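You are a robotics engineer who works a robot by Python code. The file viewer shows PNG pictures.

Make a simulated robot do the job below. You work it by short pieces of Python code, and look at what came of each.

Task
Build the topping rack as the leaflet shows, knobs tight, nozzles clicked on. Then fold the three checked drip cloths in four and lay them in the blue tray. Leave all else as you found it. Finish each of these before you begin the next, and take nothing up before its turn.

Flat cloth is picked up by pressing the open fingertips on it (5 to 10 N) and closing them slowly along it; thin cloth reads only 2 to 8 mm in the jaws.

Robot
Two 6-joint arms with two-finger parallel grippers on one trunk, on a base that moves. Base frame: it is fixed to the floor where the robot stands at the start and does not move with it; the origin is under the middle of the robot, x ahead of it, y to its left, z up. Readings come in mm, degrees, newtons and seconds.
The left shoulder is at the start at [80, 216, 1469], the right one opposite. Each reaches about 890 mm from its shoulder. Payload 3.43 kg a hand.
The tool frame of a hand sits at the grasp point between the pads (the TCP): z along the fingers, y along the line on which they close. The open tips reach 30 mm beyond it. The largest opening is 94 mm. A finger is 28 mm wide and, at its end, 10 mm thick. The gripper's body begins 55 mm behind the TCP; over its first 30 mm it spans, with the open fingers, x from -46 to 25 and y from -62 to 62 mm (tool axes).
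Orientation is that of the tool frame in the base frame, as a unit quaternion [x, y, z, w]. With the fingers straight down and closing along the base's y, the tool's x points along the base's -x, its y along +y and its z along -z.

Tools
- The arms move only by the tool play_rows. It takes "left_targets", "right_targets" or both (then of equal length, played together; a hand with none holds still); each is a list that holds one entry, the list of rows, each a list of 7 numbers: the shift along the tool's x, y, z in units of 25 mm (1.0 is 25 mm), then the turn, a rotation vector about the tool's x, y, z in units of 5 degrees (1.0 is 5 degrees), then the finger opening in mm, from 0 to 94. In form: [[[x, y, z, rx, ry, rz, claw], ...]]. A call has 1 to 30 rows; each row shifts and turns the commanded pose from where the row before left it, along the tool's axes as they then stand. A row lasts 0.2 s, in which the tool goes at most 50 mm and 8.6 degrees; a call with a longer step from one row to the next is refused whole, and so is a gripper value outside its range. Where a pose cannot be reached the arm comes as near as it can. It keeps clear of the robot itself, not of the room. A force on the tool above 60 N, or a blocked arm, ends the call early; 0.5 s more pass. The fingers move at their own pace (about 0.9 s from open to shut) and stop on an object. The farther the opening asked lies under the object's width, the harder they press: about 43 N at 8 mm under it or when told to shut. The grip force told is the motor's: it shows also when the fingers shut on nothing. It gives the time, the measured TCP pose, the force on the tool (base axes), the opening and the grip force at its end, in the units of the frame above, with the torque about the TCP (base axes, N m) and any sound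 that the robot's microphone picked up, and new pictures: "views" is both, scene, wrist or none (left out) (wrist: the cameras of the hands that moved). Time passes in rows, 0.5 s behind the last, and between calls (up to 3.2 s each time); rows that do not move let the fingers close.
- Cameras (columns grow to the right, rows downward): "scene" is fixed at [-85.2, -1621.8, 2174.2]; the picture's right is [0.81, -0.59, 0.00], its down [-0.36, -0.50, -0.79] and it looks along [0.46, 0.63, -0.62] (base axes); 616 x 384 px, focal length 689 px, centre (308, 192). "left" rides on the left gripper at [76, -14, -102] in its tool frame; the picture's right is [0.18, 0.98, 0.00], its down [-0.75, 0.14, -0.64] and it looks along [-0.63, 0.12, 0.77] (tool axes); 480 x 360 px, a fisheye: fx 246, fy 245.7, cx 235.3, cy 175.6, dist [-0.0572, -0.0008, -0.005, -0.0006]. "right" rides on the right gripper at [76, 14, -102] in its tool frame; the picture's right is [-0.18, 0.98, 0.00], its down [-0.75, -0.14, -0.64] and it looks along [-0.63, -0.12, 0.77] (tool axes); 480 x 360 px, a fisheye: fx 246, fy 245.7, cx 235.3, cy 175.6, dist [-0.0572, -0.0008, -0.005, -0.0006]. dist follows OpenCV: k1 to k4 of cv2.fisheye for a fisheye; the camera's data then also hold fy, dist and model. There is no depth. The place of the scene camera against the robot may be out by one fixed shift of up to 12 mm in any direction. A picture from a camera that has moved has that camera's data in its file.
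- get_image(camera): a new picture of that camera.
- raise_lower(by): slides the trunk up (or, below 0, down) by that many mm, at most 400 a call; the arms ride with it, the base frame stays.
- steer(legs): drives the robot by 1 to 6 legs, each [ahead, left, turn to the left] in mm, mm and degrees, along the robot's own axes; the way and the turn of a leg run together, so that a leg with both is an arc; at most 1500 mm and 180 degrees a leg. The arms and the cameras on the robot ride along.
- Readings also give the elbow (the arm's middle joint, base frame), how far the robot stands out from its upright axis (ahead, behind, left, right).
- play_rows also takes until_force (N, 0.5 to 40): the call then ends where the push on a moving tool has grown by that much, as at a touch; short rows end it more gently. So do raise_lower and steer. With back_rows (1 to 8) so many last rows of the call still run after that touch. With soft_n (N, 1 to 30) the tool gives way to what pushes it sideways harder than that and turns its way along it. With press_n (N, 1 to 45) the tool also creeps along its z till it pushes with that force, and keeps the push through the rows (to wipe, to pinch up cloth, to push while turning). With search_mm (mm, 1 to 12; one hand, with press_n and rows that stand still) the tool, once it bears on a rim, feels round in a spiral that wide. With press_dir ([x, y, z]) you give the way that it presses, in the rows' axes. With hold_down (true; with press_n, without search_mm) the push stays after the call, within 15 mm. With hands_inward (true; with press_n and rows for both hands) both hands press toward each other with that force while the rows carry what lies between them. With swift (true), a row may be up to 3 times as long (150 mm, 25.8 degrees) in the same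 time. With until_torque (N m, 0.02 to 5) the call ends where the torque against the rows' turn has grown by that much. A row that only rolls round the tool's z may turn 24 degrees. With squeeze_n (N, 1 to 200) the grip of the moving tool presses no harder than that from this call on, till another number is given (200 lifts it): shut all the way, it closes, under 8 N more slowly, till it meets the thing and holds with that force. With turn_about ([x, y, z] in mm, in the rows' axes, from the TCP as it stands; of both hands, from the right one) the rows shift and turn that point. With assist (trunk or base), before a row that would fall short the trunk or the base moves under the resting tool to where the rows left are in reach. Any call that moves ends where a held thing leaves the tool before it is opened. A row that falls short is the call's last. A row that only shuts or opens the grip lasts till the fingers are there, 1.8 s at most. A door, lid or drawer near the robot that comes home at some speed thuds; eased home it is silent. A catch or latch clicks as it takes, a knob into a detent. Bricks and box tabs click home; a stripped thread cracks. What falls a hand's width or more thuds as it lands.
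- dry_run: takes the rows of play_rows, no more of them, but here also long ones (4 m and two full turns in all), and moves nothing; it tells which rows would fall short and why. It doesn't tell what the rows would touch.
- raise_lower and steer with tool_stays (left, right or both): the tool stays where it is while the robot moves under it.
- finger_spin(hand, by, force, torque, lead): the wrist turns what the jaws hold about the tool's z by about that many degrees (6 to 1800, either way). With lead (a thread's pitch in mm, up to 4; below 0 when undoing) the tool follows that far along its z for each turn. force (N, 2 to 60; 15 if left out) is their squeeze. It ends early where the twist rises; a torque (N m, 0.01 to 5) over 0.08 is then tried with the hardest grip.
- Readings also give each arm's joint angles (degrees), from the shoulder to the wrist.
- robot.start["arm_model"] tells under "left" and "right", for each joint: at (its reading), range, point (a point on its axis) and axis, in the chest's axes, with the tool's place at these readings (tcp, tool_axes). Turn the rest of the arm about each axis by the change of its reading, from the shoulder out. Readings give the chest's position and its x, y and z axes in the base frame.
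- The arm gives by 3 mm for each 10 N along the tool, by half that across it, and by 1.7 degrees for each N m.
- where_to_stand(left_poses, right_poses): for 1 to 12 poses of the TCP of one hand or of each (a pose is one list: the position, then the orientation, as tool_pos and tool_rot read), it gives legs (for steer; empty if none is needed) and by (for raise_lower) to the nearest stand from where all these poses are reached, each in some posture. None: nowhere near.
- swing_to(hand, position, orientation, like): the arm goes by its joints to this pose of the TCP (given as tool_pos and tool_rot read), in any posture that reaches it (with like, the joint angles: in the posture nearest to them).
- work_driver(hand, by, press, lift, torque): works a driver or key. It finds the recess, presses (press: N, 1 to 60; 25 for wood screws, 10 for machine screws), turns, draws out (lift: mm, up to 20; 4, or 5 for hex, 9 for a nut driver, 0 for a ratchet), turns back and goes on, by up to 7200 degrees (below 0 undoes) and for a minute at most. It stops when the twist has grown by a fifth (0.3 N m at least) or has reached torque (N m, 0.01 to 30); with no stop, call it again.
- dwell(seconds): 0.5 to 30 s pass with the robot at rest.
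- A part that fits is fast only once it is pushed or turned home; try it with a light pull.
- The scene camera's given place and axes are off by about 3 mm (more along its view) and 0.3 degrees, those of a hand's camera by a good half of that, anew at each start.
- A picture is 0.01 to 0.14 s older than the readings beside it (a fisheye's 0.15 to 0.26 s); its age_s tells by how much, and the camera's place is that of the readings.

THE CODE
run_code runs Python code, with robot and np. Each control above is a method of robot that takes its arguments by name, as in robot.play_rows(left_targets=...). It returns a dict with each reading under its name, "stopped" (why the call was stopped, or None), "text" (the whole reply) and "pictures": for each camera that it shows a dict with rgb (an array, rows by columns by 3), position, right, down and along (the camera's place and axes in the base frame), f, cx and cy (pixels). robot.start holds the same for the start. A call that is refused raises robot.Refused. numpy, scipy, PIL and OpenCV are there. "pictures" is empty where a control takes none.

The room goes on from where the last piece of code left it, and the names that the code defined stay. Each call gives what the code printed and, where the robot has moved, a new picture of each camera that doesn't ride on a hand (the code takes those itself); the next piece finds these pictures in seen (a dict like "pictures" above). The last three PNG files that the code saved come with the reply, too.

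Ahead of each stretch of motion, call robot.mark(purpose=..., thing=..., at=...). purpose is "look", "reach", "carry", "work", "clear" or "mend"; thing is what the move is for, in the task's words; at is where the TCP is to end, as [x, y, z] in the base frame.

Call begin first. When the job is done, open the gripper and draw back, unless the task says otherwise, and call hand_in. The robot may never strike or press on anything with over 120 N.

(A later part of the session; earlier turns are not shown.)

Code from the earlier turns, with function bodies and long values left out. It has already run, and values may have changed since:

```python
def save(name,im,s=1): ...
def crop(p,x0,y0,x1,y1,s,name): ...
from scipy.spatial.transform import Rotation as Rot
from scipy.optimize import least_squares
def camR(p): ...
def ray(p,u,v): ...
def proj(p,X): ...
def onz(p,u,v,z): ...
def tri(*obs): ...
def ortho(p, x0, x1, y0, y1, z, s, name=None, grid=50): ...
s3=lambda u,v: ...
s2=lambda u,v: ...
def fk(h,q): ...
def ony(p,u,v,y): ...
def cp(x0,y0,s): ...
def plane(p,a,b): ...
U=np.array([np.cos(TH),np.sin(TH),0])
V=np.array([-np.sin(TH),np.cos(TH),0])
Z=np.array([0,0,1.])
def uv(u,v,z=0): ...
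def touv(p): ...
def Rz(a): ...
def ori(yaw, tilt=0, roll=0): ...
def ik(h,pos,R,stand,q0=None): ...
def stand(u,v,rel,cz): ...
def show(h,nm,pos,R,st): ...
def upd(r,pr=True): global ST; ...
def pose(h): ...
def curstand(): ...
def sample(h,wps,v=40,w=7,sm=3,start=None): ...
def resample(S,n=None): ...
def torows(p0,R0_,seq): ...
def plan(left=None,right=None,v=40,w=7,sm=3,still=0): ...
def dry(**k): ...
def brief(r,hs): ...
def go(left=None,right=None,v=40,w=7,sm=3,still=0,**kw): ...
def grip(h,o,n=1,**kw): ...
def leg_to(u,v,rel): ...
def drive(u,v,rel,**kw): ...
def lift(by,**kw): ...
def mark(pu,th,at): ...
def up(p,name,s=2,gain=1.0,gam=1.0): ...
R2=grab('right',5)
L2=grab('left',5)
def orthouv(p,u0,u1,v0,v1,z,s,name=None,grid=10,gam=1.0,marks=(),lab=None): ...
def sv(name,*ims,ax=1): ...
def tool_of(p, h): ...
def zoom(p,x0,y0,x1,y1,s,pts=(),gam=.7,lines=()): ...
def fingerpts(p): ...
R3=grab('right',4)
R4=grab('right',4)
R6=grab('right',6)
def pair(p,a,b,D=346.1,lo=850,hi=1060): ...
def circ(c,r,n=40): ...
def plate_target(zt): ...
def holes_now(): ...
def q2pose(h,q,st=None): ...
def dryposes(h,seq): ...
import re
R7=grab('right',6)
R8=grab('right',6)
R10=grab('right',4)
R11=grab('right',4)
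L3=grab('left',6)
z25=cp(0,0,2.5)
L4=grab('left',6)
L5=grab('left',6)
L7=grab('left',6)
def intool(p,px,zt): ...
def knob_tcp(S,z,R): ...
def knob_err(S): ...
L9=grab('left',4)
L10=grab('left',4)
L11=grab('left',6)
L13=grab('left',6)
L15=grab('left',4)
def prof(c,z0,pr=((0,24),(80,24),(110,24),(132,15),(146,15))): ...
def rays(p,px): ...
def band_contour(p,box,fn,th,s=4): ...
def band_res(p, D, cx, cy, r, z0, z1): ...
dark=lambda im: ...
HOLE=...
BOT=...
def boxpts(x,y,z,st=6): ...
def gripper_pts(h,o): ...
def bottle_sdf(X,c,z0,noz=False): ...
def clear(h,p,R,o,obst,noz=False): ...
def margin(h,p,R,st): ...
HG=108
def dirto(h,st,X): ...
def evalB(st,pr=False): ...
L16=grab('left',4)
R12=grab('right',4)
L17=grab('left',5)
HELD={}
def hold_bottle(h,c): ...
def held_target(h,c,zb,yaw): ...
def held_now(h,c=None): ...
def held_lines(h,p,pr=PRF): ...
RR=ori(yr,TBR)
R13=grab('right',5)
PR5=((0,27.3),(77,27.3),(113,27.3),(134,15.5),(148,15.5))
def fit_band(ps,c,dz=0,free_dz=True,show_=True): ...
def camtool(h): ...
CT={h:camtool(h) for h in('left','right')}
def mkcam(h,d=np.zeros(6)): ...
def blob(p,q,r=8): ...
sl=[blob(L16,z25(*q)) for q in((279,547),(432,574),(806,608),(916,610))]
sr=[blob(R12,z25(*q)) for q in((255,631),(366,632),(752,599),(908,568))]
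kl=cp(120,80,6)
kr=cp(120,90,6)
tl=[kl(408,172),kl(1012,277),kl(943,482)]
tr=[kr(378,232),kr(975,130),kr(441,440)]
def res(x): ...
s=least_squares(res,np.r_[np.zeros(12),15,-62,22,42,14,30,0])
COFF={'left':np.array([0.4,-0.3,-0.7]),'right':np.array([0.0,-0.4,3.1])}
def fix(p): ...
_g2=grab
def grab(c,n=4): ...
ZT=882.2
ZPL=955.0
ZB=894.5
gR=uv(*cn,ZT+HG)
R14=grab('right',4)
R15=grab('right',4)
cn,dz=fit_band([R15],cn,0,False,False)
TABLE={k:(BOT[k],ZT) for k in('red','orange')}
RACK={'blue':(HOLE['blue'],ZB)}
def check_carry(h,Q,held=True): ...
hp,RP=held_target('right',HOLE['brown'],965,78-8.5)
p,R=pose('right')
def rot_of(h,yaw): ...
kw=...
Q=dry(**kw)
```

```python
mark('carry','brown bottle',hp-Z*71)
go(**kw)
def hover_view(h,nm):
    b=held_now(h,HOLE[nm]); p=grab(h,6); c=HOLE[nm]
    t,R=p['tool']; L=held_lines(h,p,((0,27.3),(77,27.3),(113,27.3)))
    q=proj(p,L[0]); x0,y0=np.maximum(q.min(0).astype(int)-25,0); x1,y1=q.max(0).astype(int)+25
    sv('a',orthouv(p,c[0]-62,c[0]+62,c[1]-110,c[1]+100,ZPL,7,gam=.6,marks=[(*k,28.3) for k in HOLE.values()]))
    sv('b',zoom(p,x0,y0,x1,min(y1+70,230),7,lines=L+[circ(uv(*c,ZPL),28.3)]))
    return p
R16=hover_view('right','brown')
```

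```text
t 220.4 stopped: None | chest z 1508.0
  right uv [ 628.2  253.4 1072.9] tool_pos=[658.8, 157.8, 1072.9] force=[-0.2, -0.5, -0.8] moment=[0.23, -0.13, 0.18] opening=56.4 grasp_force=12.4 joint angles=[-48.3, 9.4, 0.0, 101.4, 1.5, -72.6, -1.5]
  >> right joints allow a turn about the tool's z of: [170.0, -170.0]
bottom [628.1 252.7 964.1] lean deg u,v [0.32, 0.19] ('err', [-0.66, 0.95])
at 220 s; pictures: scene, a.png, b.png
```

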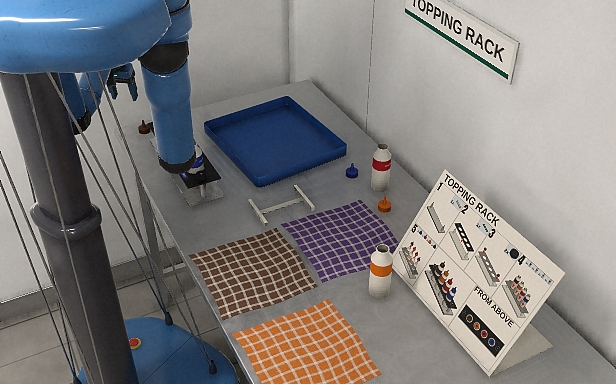

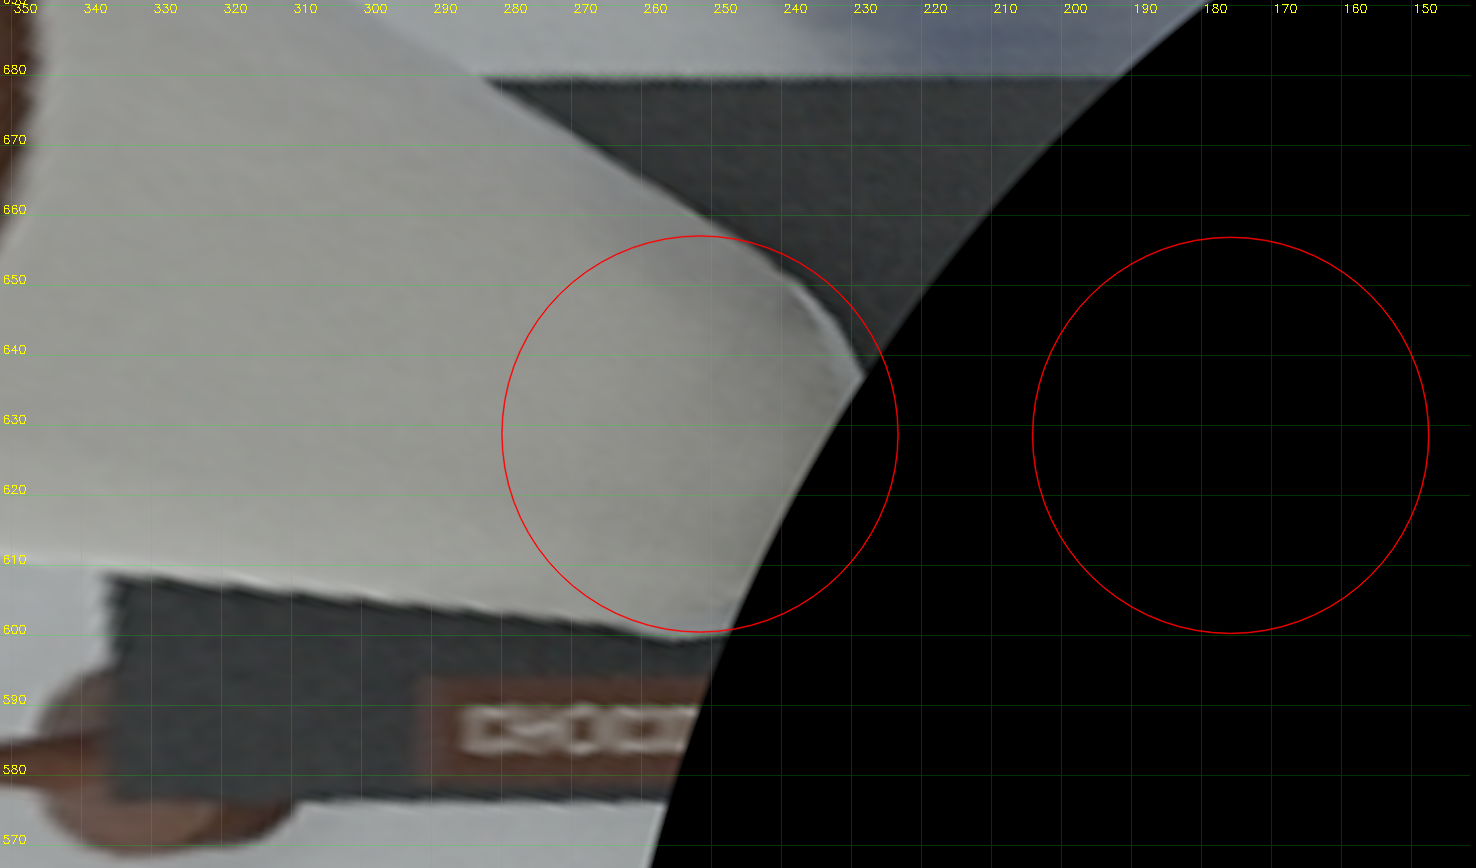

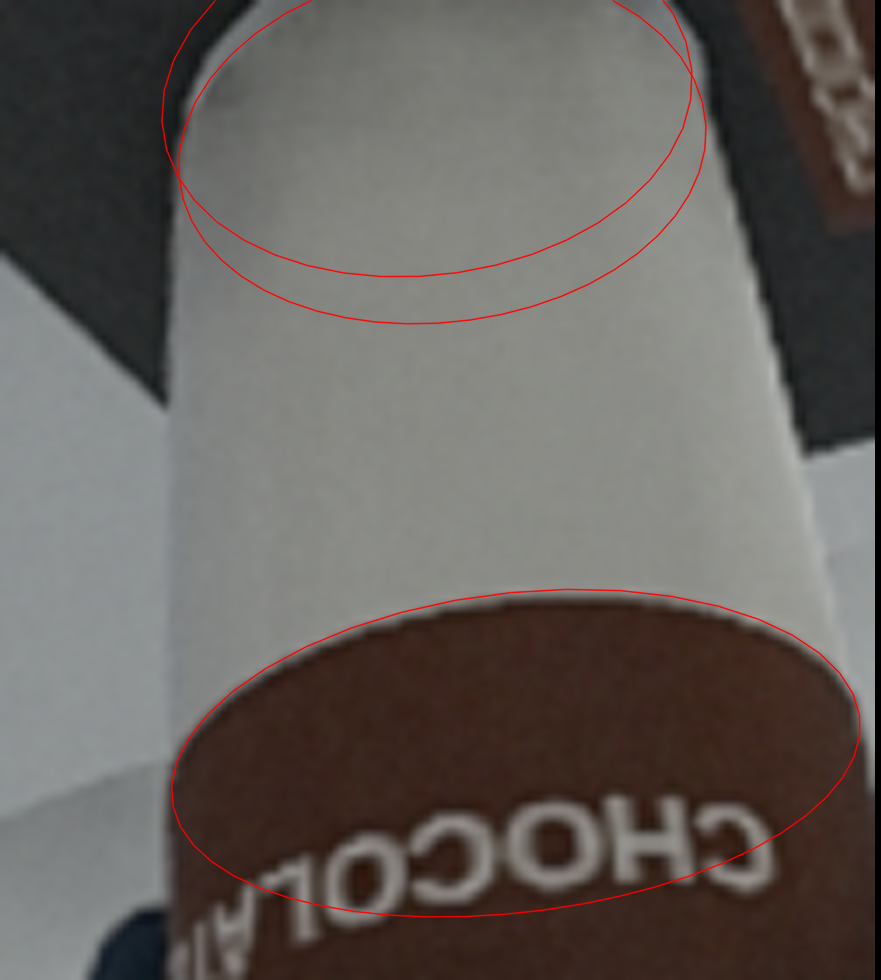

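```python
def lower_bottle(h,du,dv,nm):
    p,R=pose(h); b=touv(p+R@HELD[h][0]); pn=p+U*du+V*dv; dzz=b[2]-ZPL
    wp=[(pn-Z*max(dzz-4,0),None,0,2.5)] if dzz>5 else [(pn,None,0,2.5)]
    go(**{h:wp+[(pn-Z*(dzz+4),None,0,3),(pn-Z*(b[2]-ZB+4),None,0,5)]},sm=1,until_force=6)
    b=held_now(h,HOLE[nm]); q=grab(h,4)
    sv('a',zoom(q,90,0,400,220,4,lines=held_lines(h,q,((0,27.3),(77,27.3),(113,27.3)))))
    return q
R17=lower_bottle('right',-0.1,1.7,'brown')
```

```text
t 224.5 stopped: stopped in row 17 (right hand): the force on the tool changed by as much as was asked; the commanded pose now lies on the row's line, as far along as the tool got | chest z 1507.9
  right uv [ 627.7  255.8 1004.6] tool_pos=[658.6, 160.2, 1004.6] force=[-0.6, -0.9, -0.9] moment=[0.06, -0.13, 0.28] opening=56.4 grasp_force=11.9 joint angles=[-48.5, 8.1, 0.0, 90.7, 1.5, -60.6, -1.7]
  >> right joints allow a turn about the tool's z of: [170.0, -170.0] | stopped in row 17 (right hand): the force on the tool changed by as much as was asked; the commanded pose now lies on the row's line, as far along as the tool got
bottom [627.6 255.  895.8] lean deg u,v [0.32, 0.19] ('err', [-1.21, 3.29])
at 225 s; pictures: scene, a.png
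```

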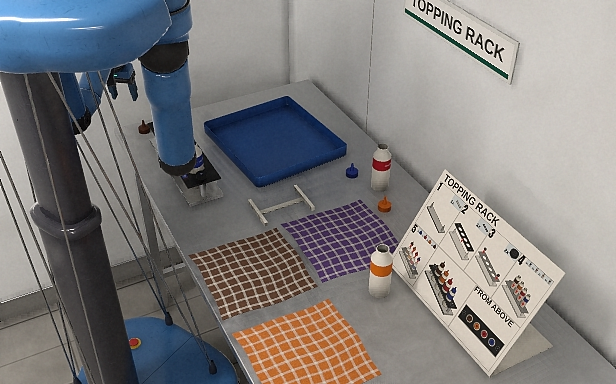

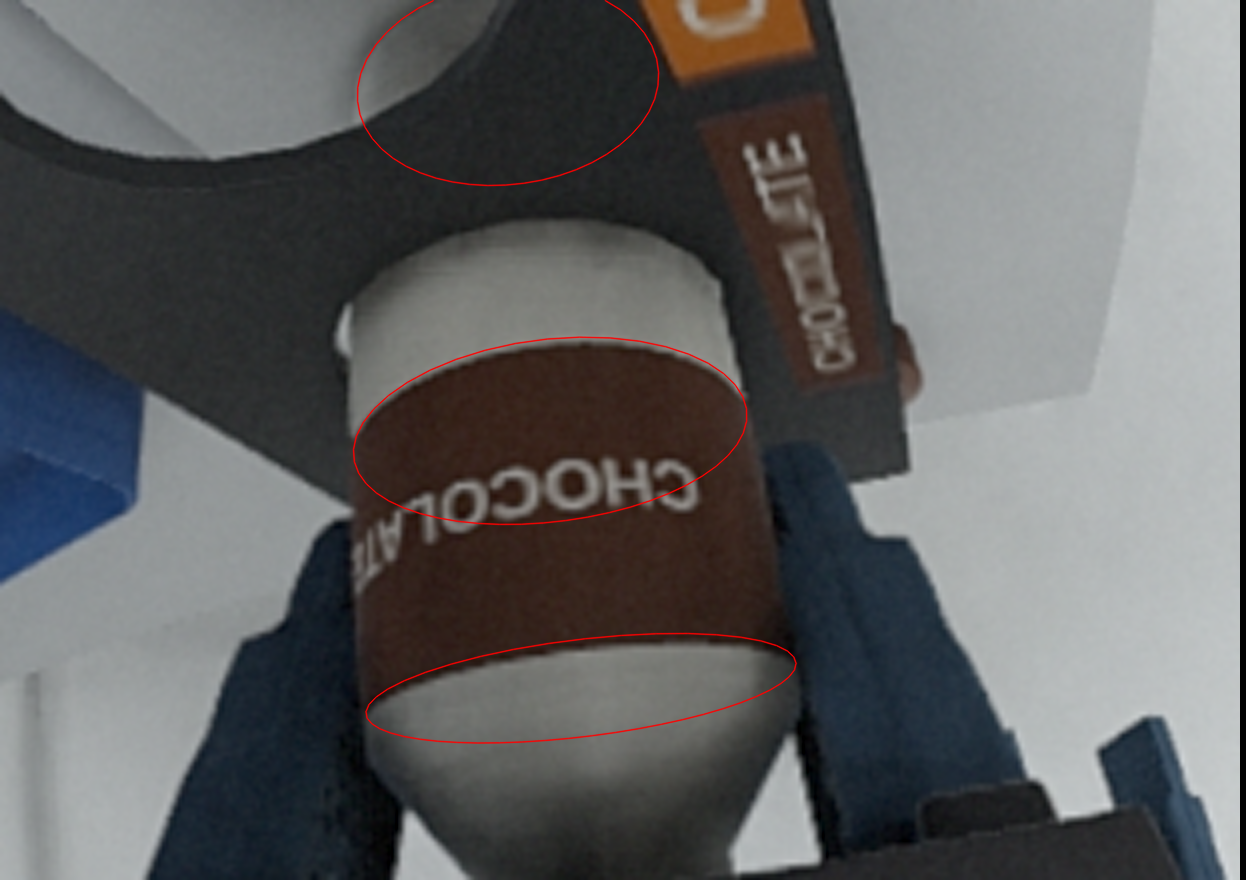

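```python
RACK['brown']=(HOLE['brown']+[-.7,2],ZB)
mark('clear','brown bottle',pose('right')[0]+Z*90)
grip('right',68)
TB=22; st=curstand()
gO=uv(*BOT['orange'],ZT+HG); yo=dirto('right',st,gO); RO=ori(yo,TB); preO=gO-RO[:,2]*90
p,R=pose('right')
kw=dict(right=[(p-R[:,2]*60+Z*48,None,76,24),(uv(740,40,1105),ori(45,30),80),(uv(830,-300,1090),ori(-12,TB),82),(preO,RO,82)],v=44)
Q=dry(**kw); check_carry('right',Q,False)
mark('reach','orange bottle',gO)
go(**kw)
R18=grab('right',6)
sv('a',zoom(R18,0,0,480,360,3,lines=prof(BOT['orange'],ZT,PR5),gam=.9))
cn,dz=fit_band([R18],BOT['orange'],0,False)
```

```text
t 225.3 stopped: None | chest z 1508.0
  right uv [ 627.1  254.5 1005. ] tool_pos=[657.8, 159.0, 1005.0] force=[-1.0, -0.4, -0.1] moment=[0.02, -0.06, 0.18] opening=68.4 grasp_force=0.1 joint angles=[-48.5, 7.8, 0.0, 90.9, 1.4, -60.1, -1.7]
  >> right joints allow a turn about the tool's z of: [170.0, -170.0]
rows 26
every row is in reach
6 7 11 22 33 43 58 79 84 74 74 86 110 141 176 212 250 258 216 174 133 93 57 33 30 34
t 231.1 stopped: None | chest z 1508.0
  right uv [ 863.7 -583.  1079.1] tool_pos=[768.0, -704.3, 1079.1] force=[0.4, 1.3, -1.4] moment=[-0.34, 0.1, -0.1] opening=82.4 grasp_force=0.0 joint angles=[69.5, 10.2, 0.0, 106.8, -0.3, -94.6, -0.1]
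  >> right joints allow a turn about the tool's z of: [170.0, -170.0]
fit [ 892.5 -605.4] dz -0.0 med res 0.21
at 231 s; pictures: scene, a.png, fit.png
```

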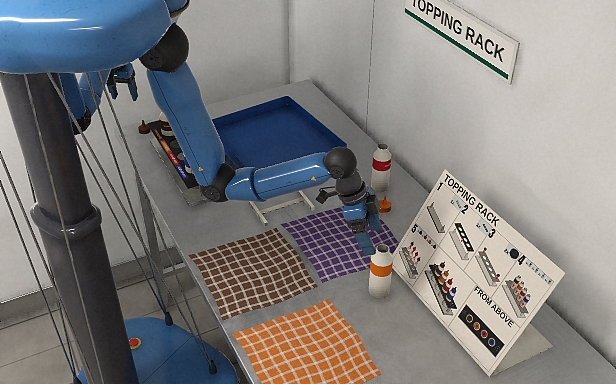

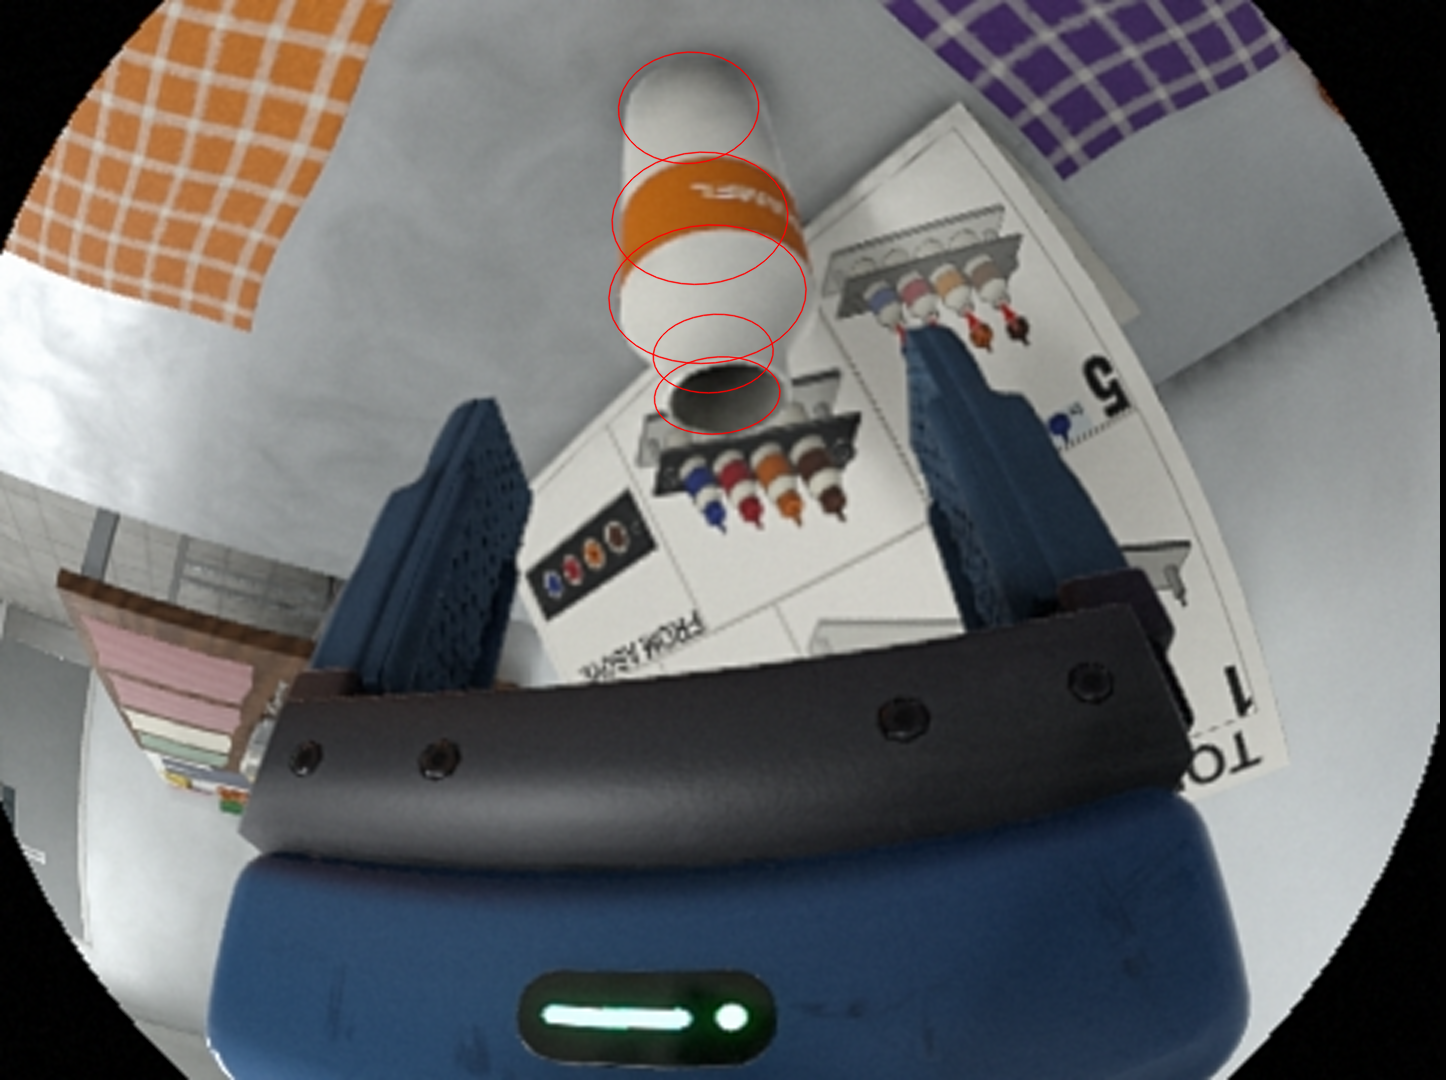

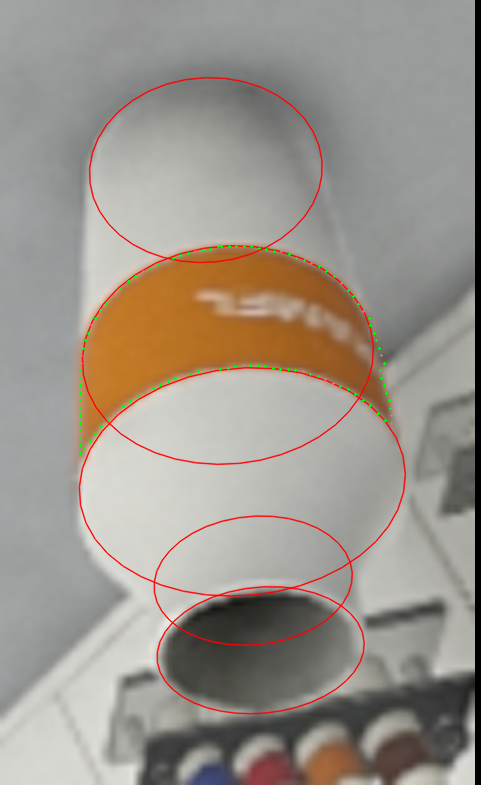

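```python
def pick_bottle(h,c,R):
    g=uv(*c,ZT+HG)
    go(**{h:[(g-R[:,2]*30,R,72,25),(g,R,66,15)]},sm=2)
    grip(h,0,squeeze_n=15)
    q=grab(h,4); cn,dz=fit_band([q],c,0,False); hold_bottle(h,cn); return q
R19=pick_bottle('right',cn,RO)
del TABLE['orange']
for k in ('orange','red'): HOLE[k]=HOLE[k]+[-.5,1.2]
hp,RP=held_target('right',HOLE['orange'],965,84-8.5)
p,R=pose('right')
kw=dict(right=[(p+Z*75-U*10,None,0,25),(uv(840,-280,1078),rot_of('right',0),0),(uv(765,50,1086),rot_of('right',60),0),(hp+Z*12+uv(45,-15),RP,0),(hp,RP,0,15)],v=42,sm=4)
Q=dry(**kw); check_carry('right',Q)
print(dryposes('right',[(p,R) for p,R,o in Q['right'][::3]]+[(hp,RP),(hp-Z*72,RP)]),clear('right',hp-Z*71,RP,68,RACK.values()))
```

```text
t 232.7 stopped: None | chest z 1508.0
  right uv [ 892.1 -605.7  990. ] tool_pos=[792.8, -730.9, 990.0] force=[0.7, 0.6, -0.6] moment=[-0.1, 0.03, 0.14] opening=67.4 grasp_force=0.0 joint angles=[69.4, 13.2, 0.0, 86.5, -0.1, -77.7, 0.3]
  >> right joints allow a turn about the tool's z of: [170.0, -170.0]
t 234.2 stopped: None | chest z 1508.0
  right uv [ 892.8 -605.4  990.3] tool_pos=[793.5, -730.7, 990.3] force=[-0.6, 1.5, -0.6] moment=[-0.29, -0.05, -0.02] opening=54.2 grasp_force=12.6 joint angles=[69.3, 13.2, 0.0, 86.4, -0.2, -77.8, 0.4]
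  >> right joints allow a turn about the tool's z of: [170.0, -170.0]
fit [ 891.9 -606.1] dz 0.0 med res 0.54
rows 30
every row is in reach
349/387/z887 352/388/z899 356/389/z918 358/385/z938 352/372/z952 337/351/z959 310/324/z961 286/299/z963 264/277/z964 248/259/z966 239/245/z967 238/237/z969 245/235/z970 247/240/z971 216/237/z972 187/204/z973 161/173/z974 137/144/z975 115/119/z976 98/99/z977 86/84/z977 81/73/z978 84/67/z978 89/71/z977 65/63/z976 49/42/z974 43/31/z970 41/25/z968 41/23/z966 41/22/z965
every row is in reach 16.323004373215184
at 234 s; pictures: scene, fit.png
```

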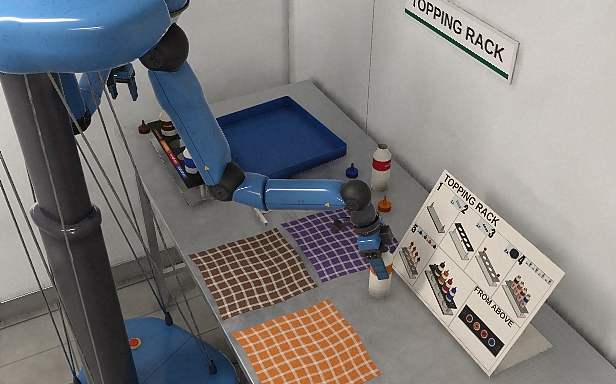

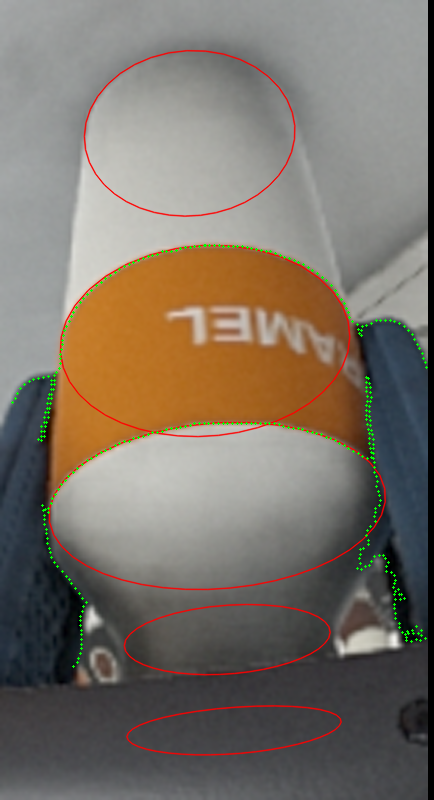

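```python
mark('carry','orange bottle',hp-Z*71)
go(**kw)
R20=hover_view('right','orange')
```

```text
t 240.5 stopped: None | chest z 1508.0
  right uv [ 626.4  176.9 1073.7] tool_pos=[645.7, 82.4, 1073.7] force=[0.0, -1.4, -0.9] moment=[0.24, 0.11, 0.27] opening=54.1 grasp_force=12.0 joint angles=[-45.2, 7.1, 0.0, 109.8, 3.8, -95.1, -9.8]
  >> right joints allow a turn about the tool's z of: [180.0, -160.0]
bottom [628.1 176.9 965.6] lean deg u,v [-0.29, -0.12] ('err', [-0.05, -0.22])
at 241 s; pictures: scene, a.png, b.png
```

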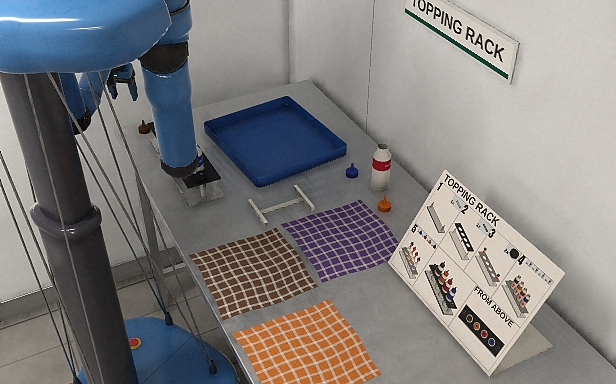

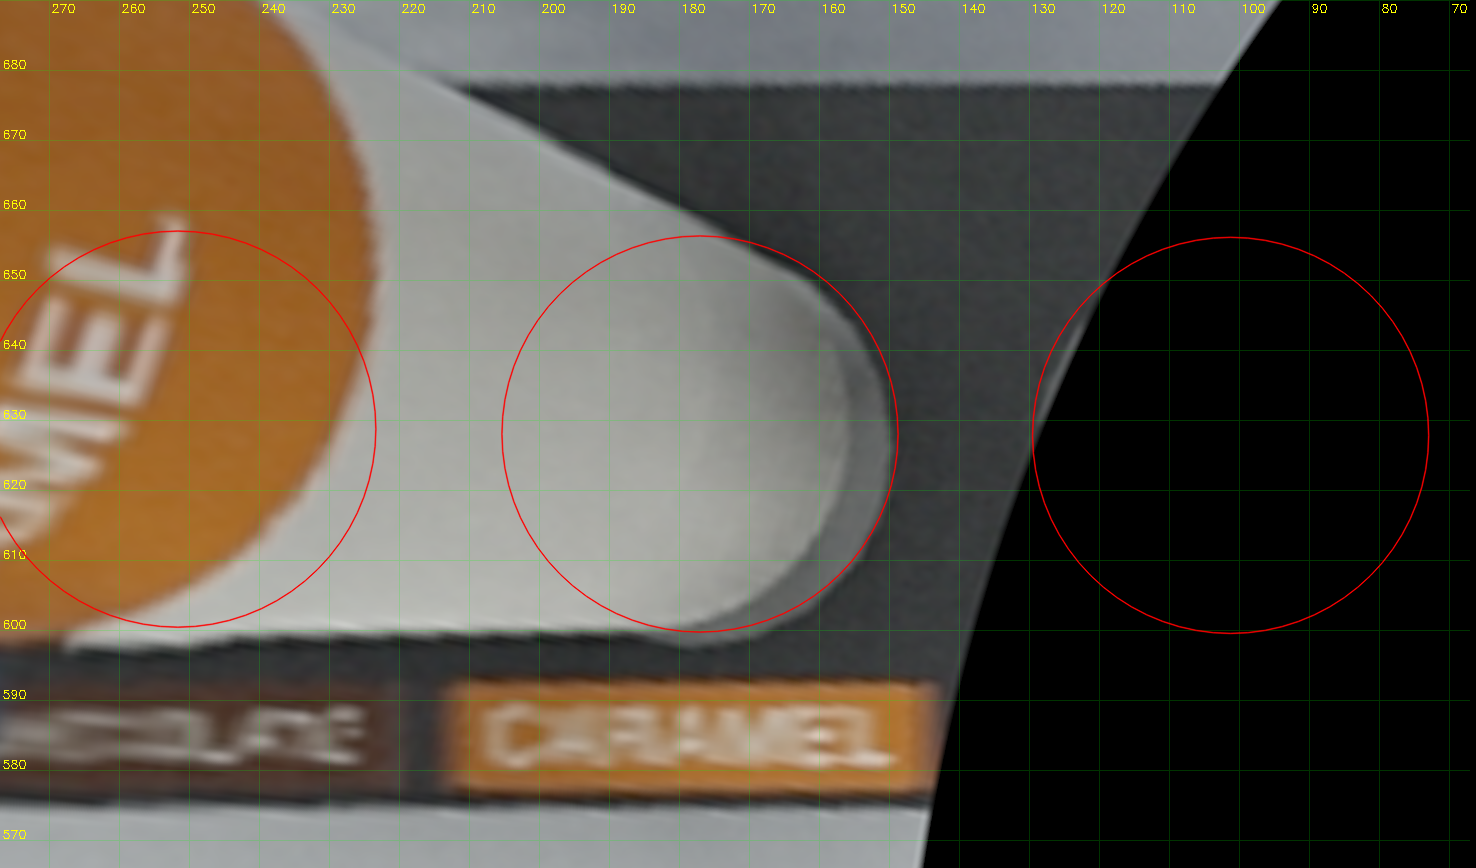

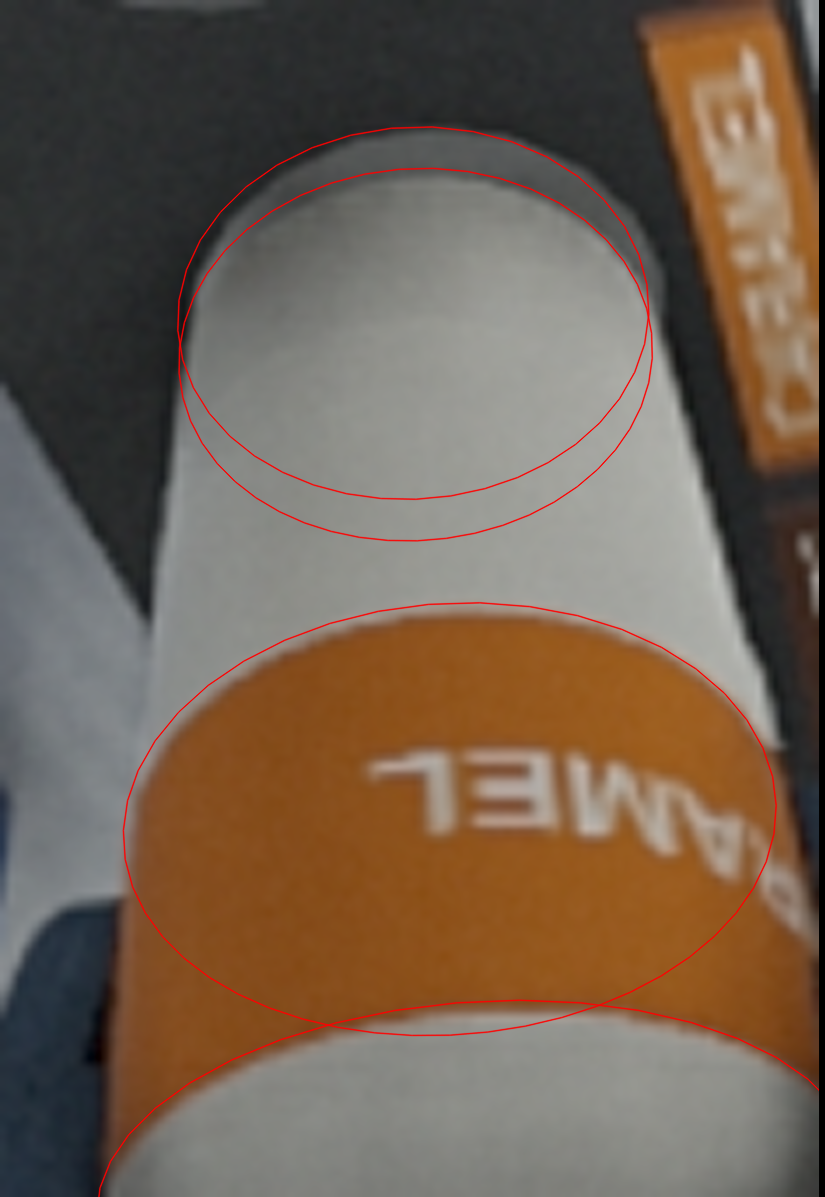

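```python
R21=lower_bottle('right',-1.4,0.0,'orange')
```

```text
t 242.3 stopped: stopped in row 7 (right hand): the force on the tool changed by as much as was asked; the commanded pose now lies on the row's line, as far along as the tool got | chest z 1507.9
  right uv [ 626.1  177.3 1062.2] tool_pos=[645.4, 82.8, 1062.2] force=[-0.4, -1.2, 0.7] moment=[0.04, -0.06, 0.01] opening=54.1 grasp_force=11.9 joint angles=[-45.2, 6.6, 0.0, 108.4, 3.8, -93.2, -9.9]
  >> right joints allow a turn about the tool's z of: [180.0, -160.0] | stopped in row 7 (right hand): the force on the tool changed by as much as was asked; the commanded pose now lies on the row's line, as far along as the tool got
bottom [627.4 177.2 954.1] lean deg u,v [-0.13, -0.12] ('err', [-0.7, 0.13])
at 242 s; pictures: scene, a.png
```

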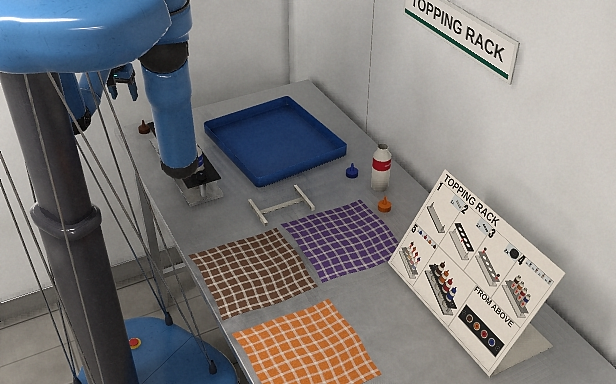

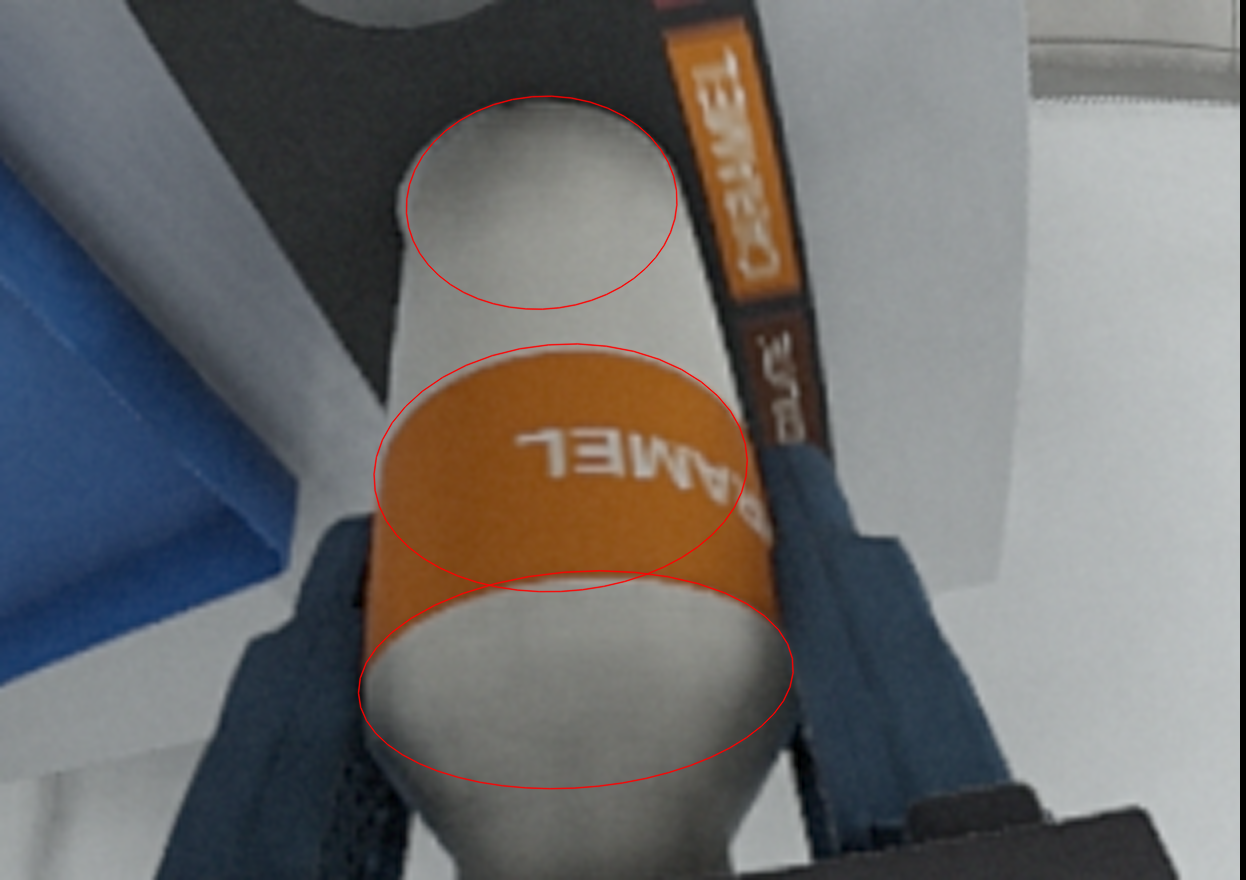

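```python
sv('b',orthouv(R21,570,690,120,240,954.5,8,gam=.6,marks=[(627.4,177.2,27.3)]))
R22=lower_bottle('right',1.3,0.2,'orange')
```

```text
t 243.5 stopped: stopped in row 3 (right hand): the force on the tool changed by as much as was asked; the commanded pose now lies on the row's line, as far along as the tool got | chest z 1507.9
  right uv [ 626.3  177.5 1062. ] tool_pos=[645.7, 83.0, 1062.0] force=[-0.6, -1.0, -0.7] moment=[0.04, -0.22, -0.19] opening=54.1 grasp_force=13.0 joint angles=[-45.2, 6.6, 0.0, 108.3, 3.8, -93.2, -9.9]
  >> right joints allow a turn about the tool's z of: [180.0, -160.0] | stopped in row 3 (right hand): the force on the tool changed by as much as was asked; the commanded pose now lies on the row's line, as far along as the tool got
bottom [627.7 177.5 953.9] lean deg u,v [-0.13, -0.12] ('err', [-0.43, 0.37])
at 243 s; pictures: scene, b.png, a.png
```

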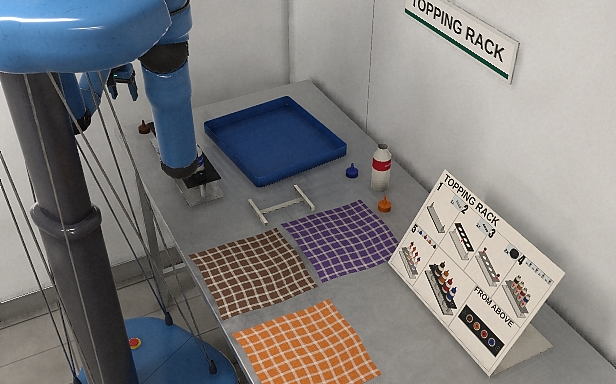

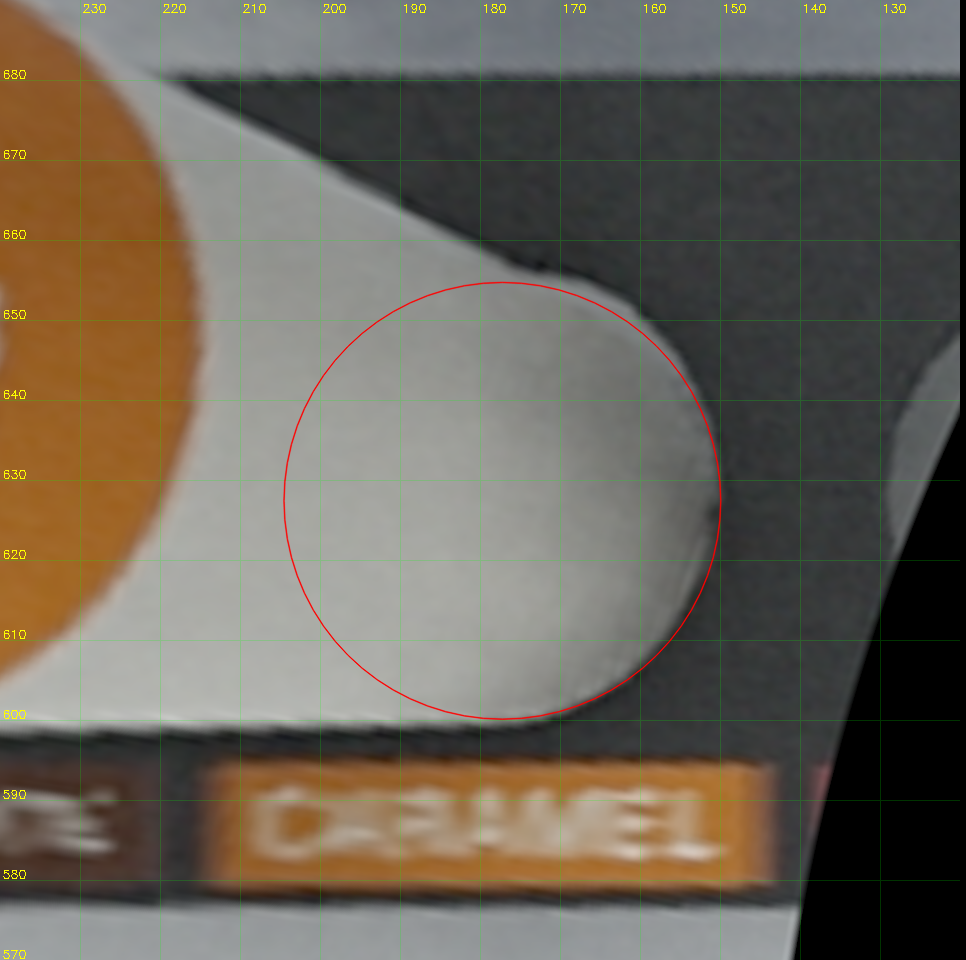

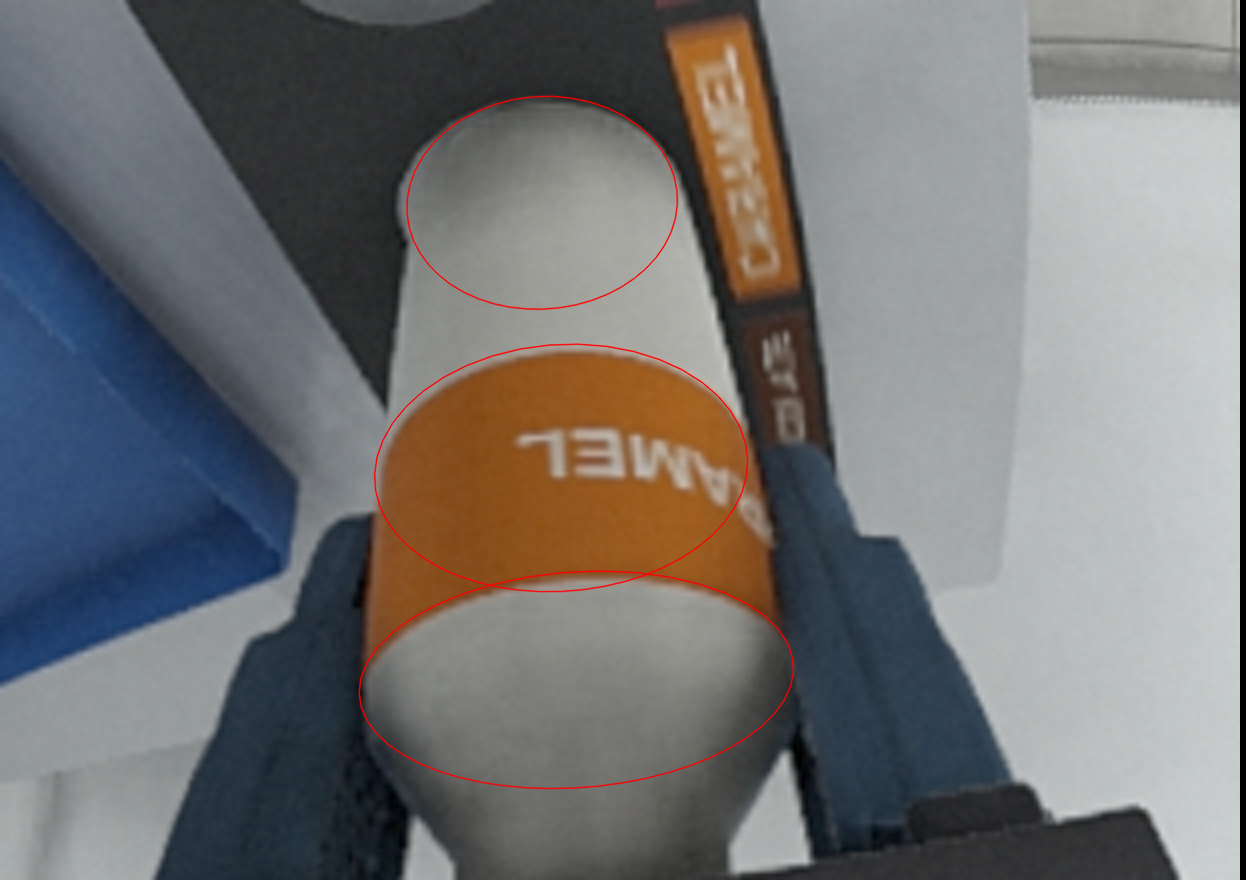

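```python
def feel(h,n=5,mm=3,o=0):
    p,R=pose(h); return grip(h,o,n=3,press_n=n,search_mm=mm,press_dir=[float(x) for x in R.T@(-Z)])
feel('right')
b=held_now('right',HOLE['orange']); R22=grab('right',4)
sv('a',zoom(R22,90,0,400,220,4,lines=held_lines('right',R22,((0,27.3),(77,27.3),(113,27.3)))))
```

```text
t 252.1 stopped: stopped in row 3 (right hand): it sank and bears again, or is held from two sides; the commanded pose is now the measured one | chest z 1507.9
  right uv [ 627.4  177.7 1004.3] tool_pos=[646.8, 83.0, 1004.3] force=[-0.4, -0.5, -0.6] moment=[0.19, 0.09, 0.1] opening=54.1 grasp_force=12.1 joint angles=[-44.9, 4.8, 0.0, 99.9, 4.4, -83.5, -10.8]
  >> right joints allow a turn about the tool's z of: [180.0, -160.0] | the right tool went since the first touch: [1.1, 0.2, -57.7] | stopped in row 3 (right hand): it sank and bears again, or is held from two sides; the commanded pose is now the measured one
bottom [627.8 177.  896.2] lean deg u,v [0.37, 0.21] ('err', [-0.29, -0.09])
at 252 s; pictures: scene, a.png
```

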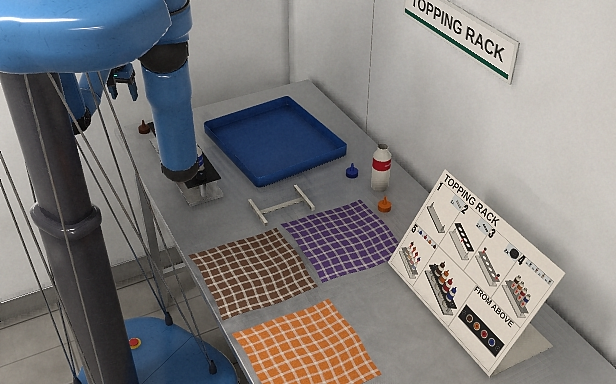

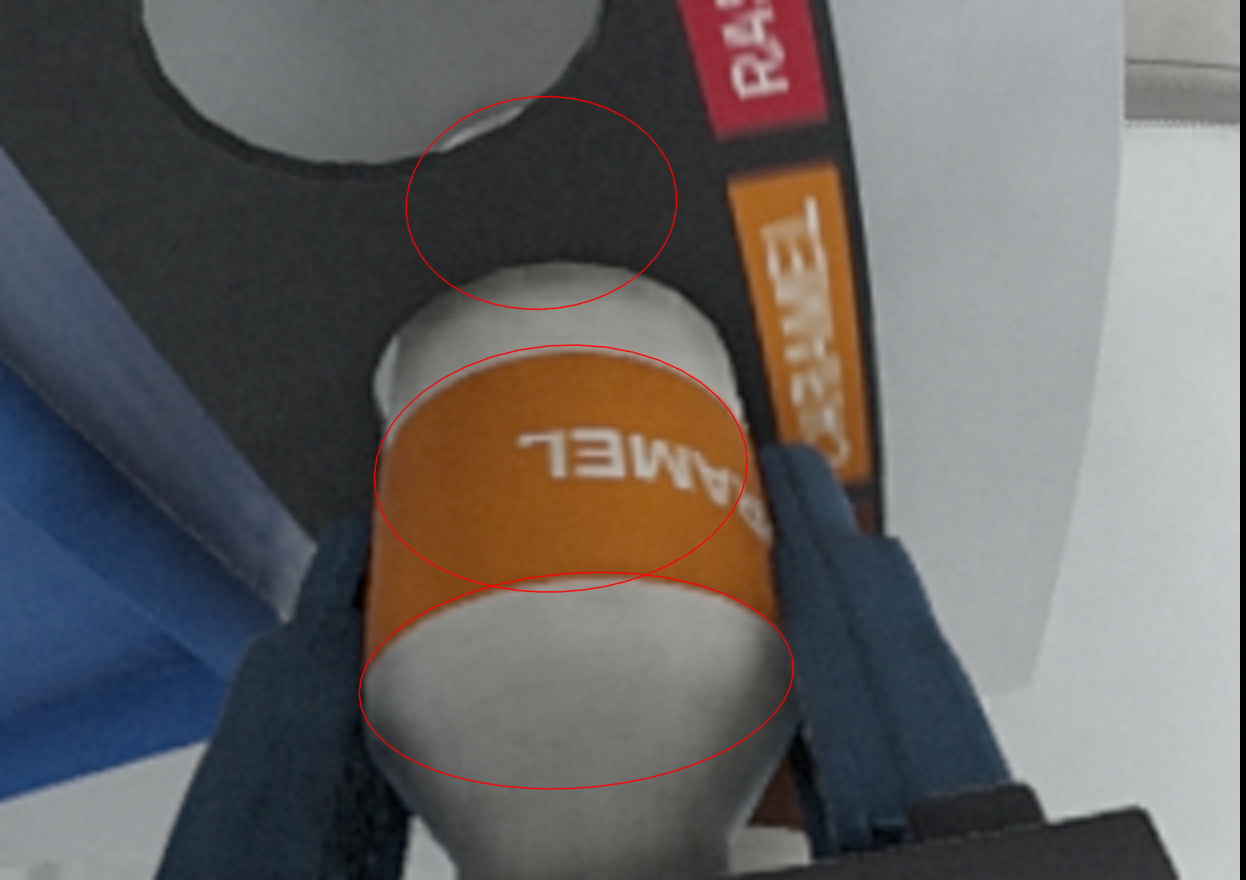

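```python
RACK['orange']=(HOLE['orange'],ZB)
mark('clear','orange bottle',pose('right')[0]+Z*90)
grip('right',68)
TB=20; st=curstand()
gD=uv(*BOT['red'],ZT+HG); yd=dirto('right',st,gD); RD=ori(yd,TB); preD=gD-RD[:,2]*90
print(margin('right',gD,RD,st))
p,R=pose('right')
kw=dict(right=[(p-R[:,2]*30+Z*68,None,76,24),(uv(770,80,1100),ori(55,TB),80),(preD+Z*8+uv(-40,30),ori(yd+5,TB),82),(preD,RD,82,25)],v=44,still=1)
Q=dry(**kw); check_carry('right',Q,False)
mark('reach','red bottle',gD)
go(**kw)
R23=grab('right',6)
sv('a',zoom(R23,0,0,480,300,3,lines=prof(BOT['red'],ZT,PR5),gam=.9))
cn,dz=fit_band([R23],BOT['red'],0,False)
```

```text
t 252.8 stopped: None | chest z 1508.0
  right uv [ 627.6  177.7 1003.9] tool_pos=[647.0, 83.0, 1003.9] force=[-0.3, -0.8, -1.1] moment=[0.19, 0.08, 0.06] opening=68.1 grasp_force=0.1 joint angles=[-44.8, 4.9, 0.0, 99.8, 4.4, -83.4, -10.8]
  >> right joints allow a turn about the tool's z of: [180.0, -160.0]
(np.float64(27.89241848180784), array([ 24.5,  33.7,   0. ,  54.9,  -0. , -68.6,  -0. ]), array([ 692.6, -358.3, 1227.4]))
rows 22
every row is in reach
7 7 12 21 24 27 39 74 105 122 148 179 209 177 136 95 60 40 31 32 33 33
t 257.4 stopped: None | chest z 1508.0
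  right uv [1093.5 -231.8 1074.5] tool_pos=[1047.2, -390.9, 1074.5] force=[-0.8, 1.4, -1.5] moment=[-0.34, 0.04, 0.15] opening=80.1 grasp_force=0.1 joint angles=[24.8, 28.2, 0.0, 79.5, 0.3, -87.8, -0.1]
  >> right joints allow a turn about the tool's z of: [170.0, -170.0]
fit [1130.2 -232.7] dz -0.0 med res 0.33
at 257 s; pictures: scene, a.png, fit.png
```

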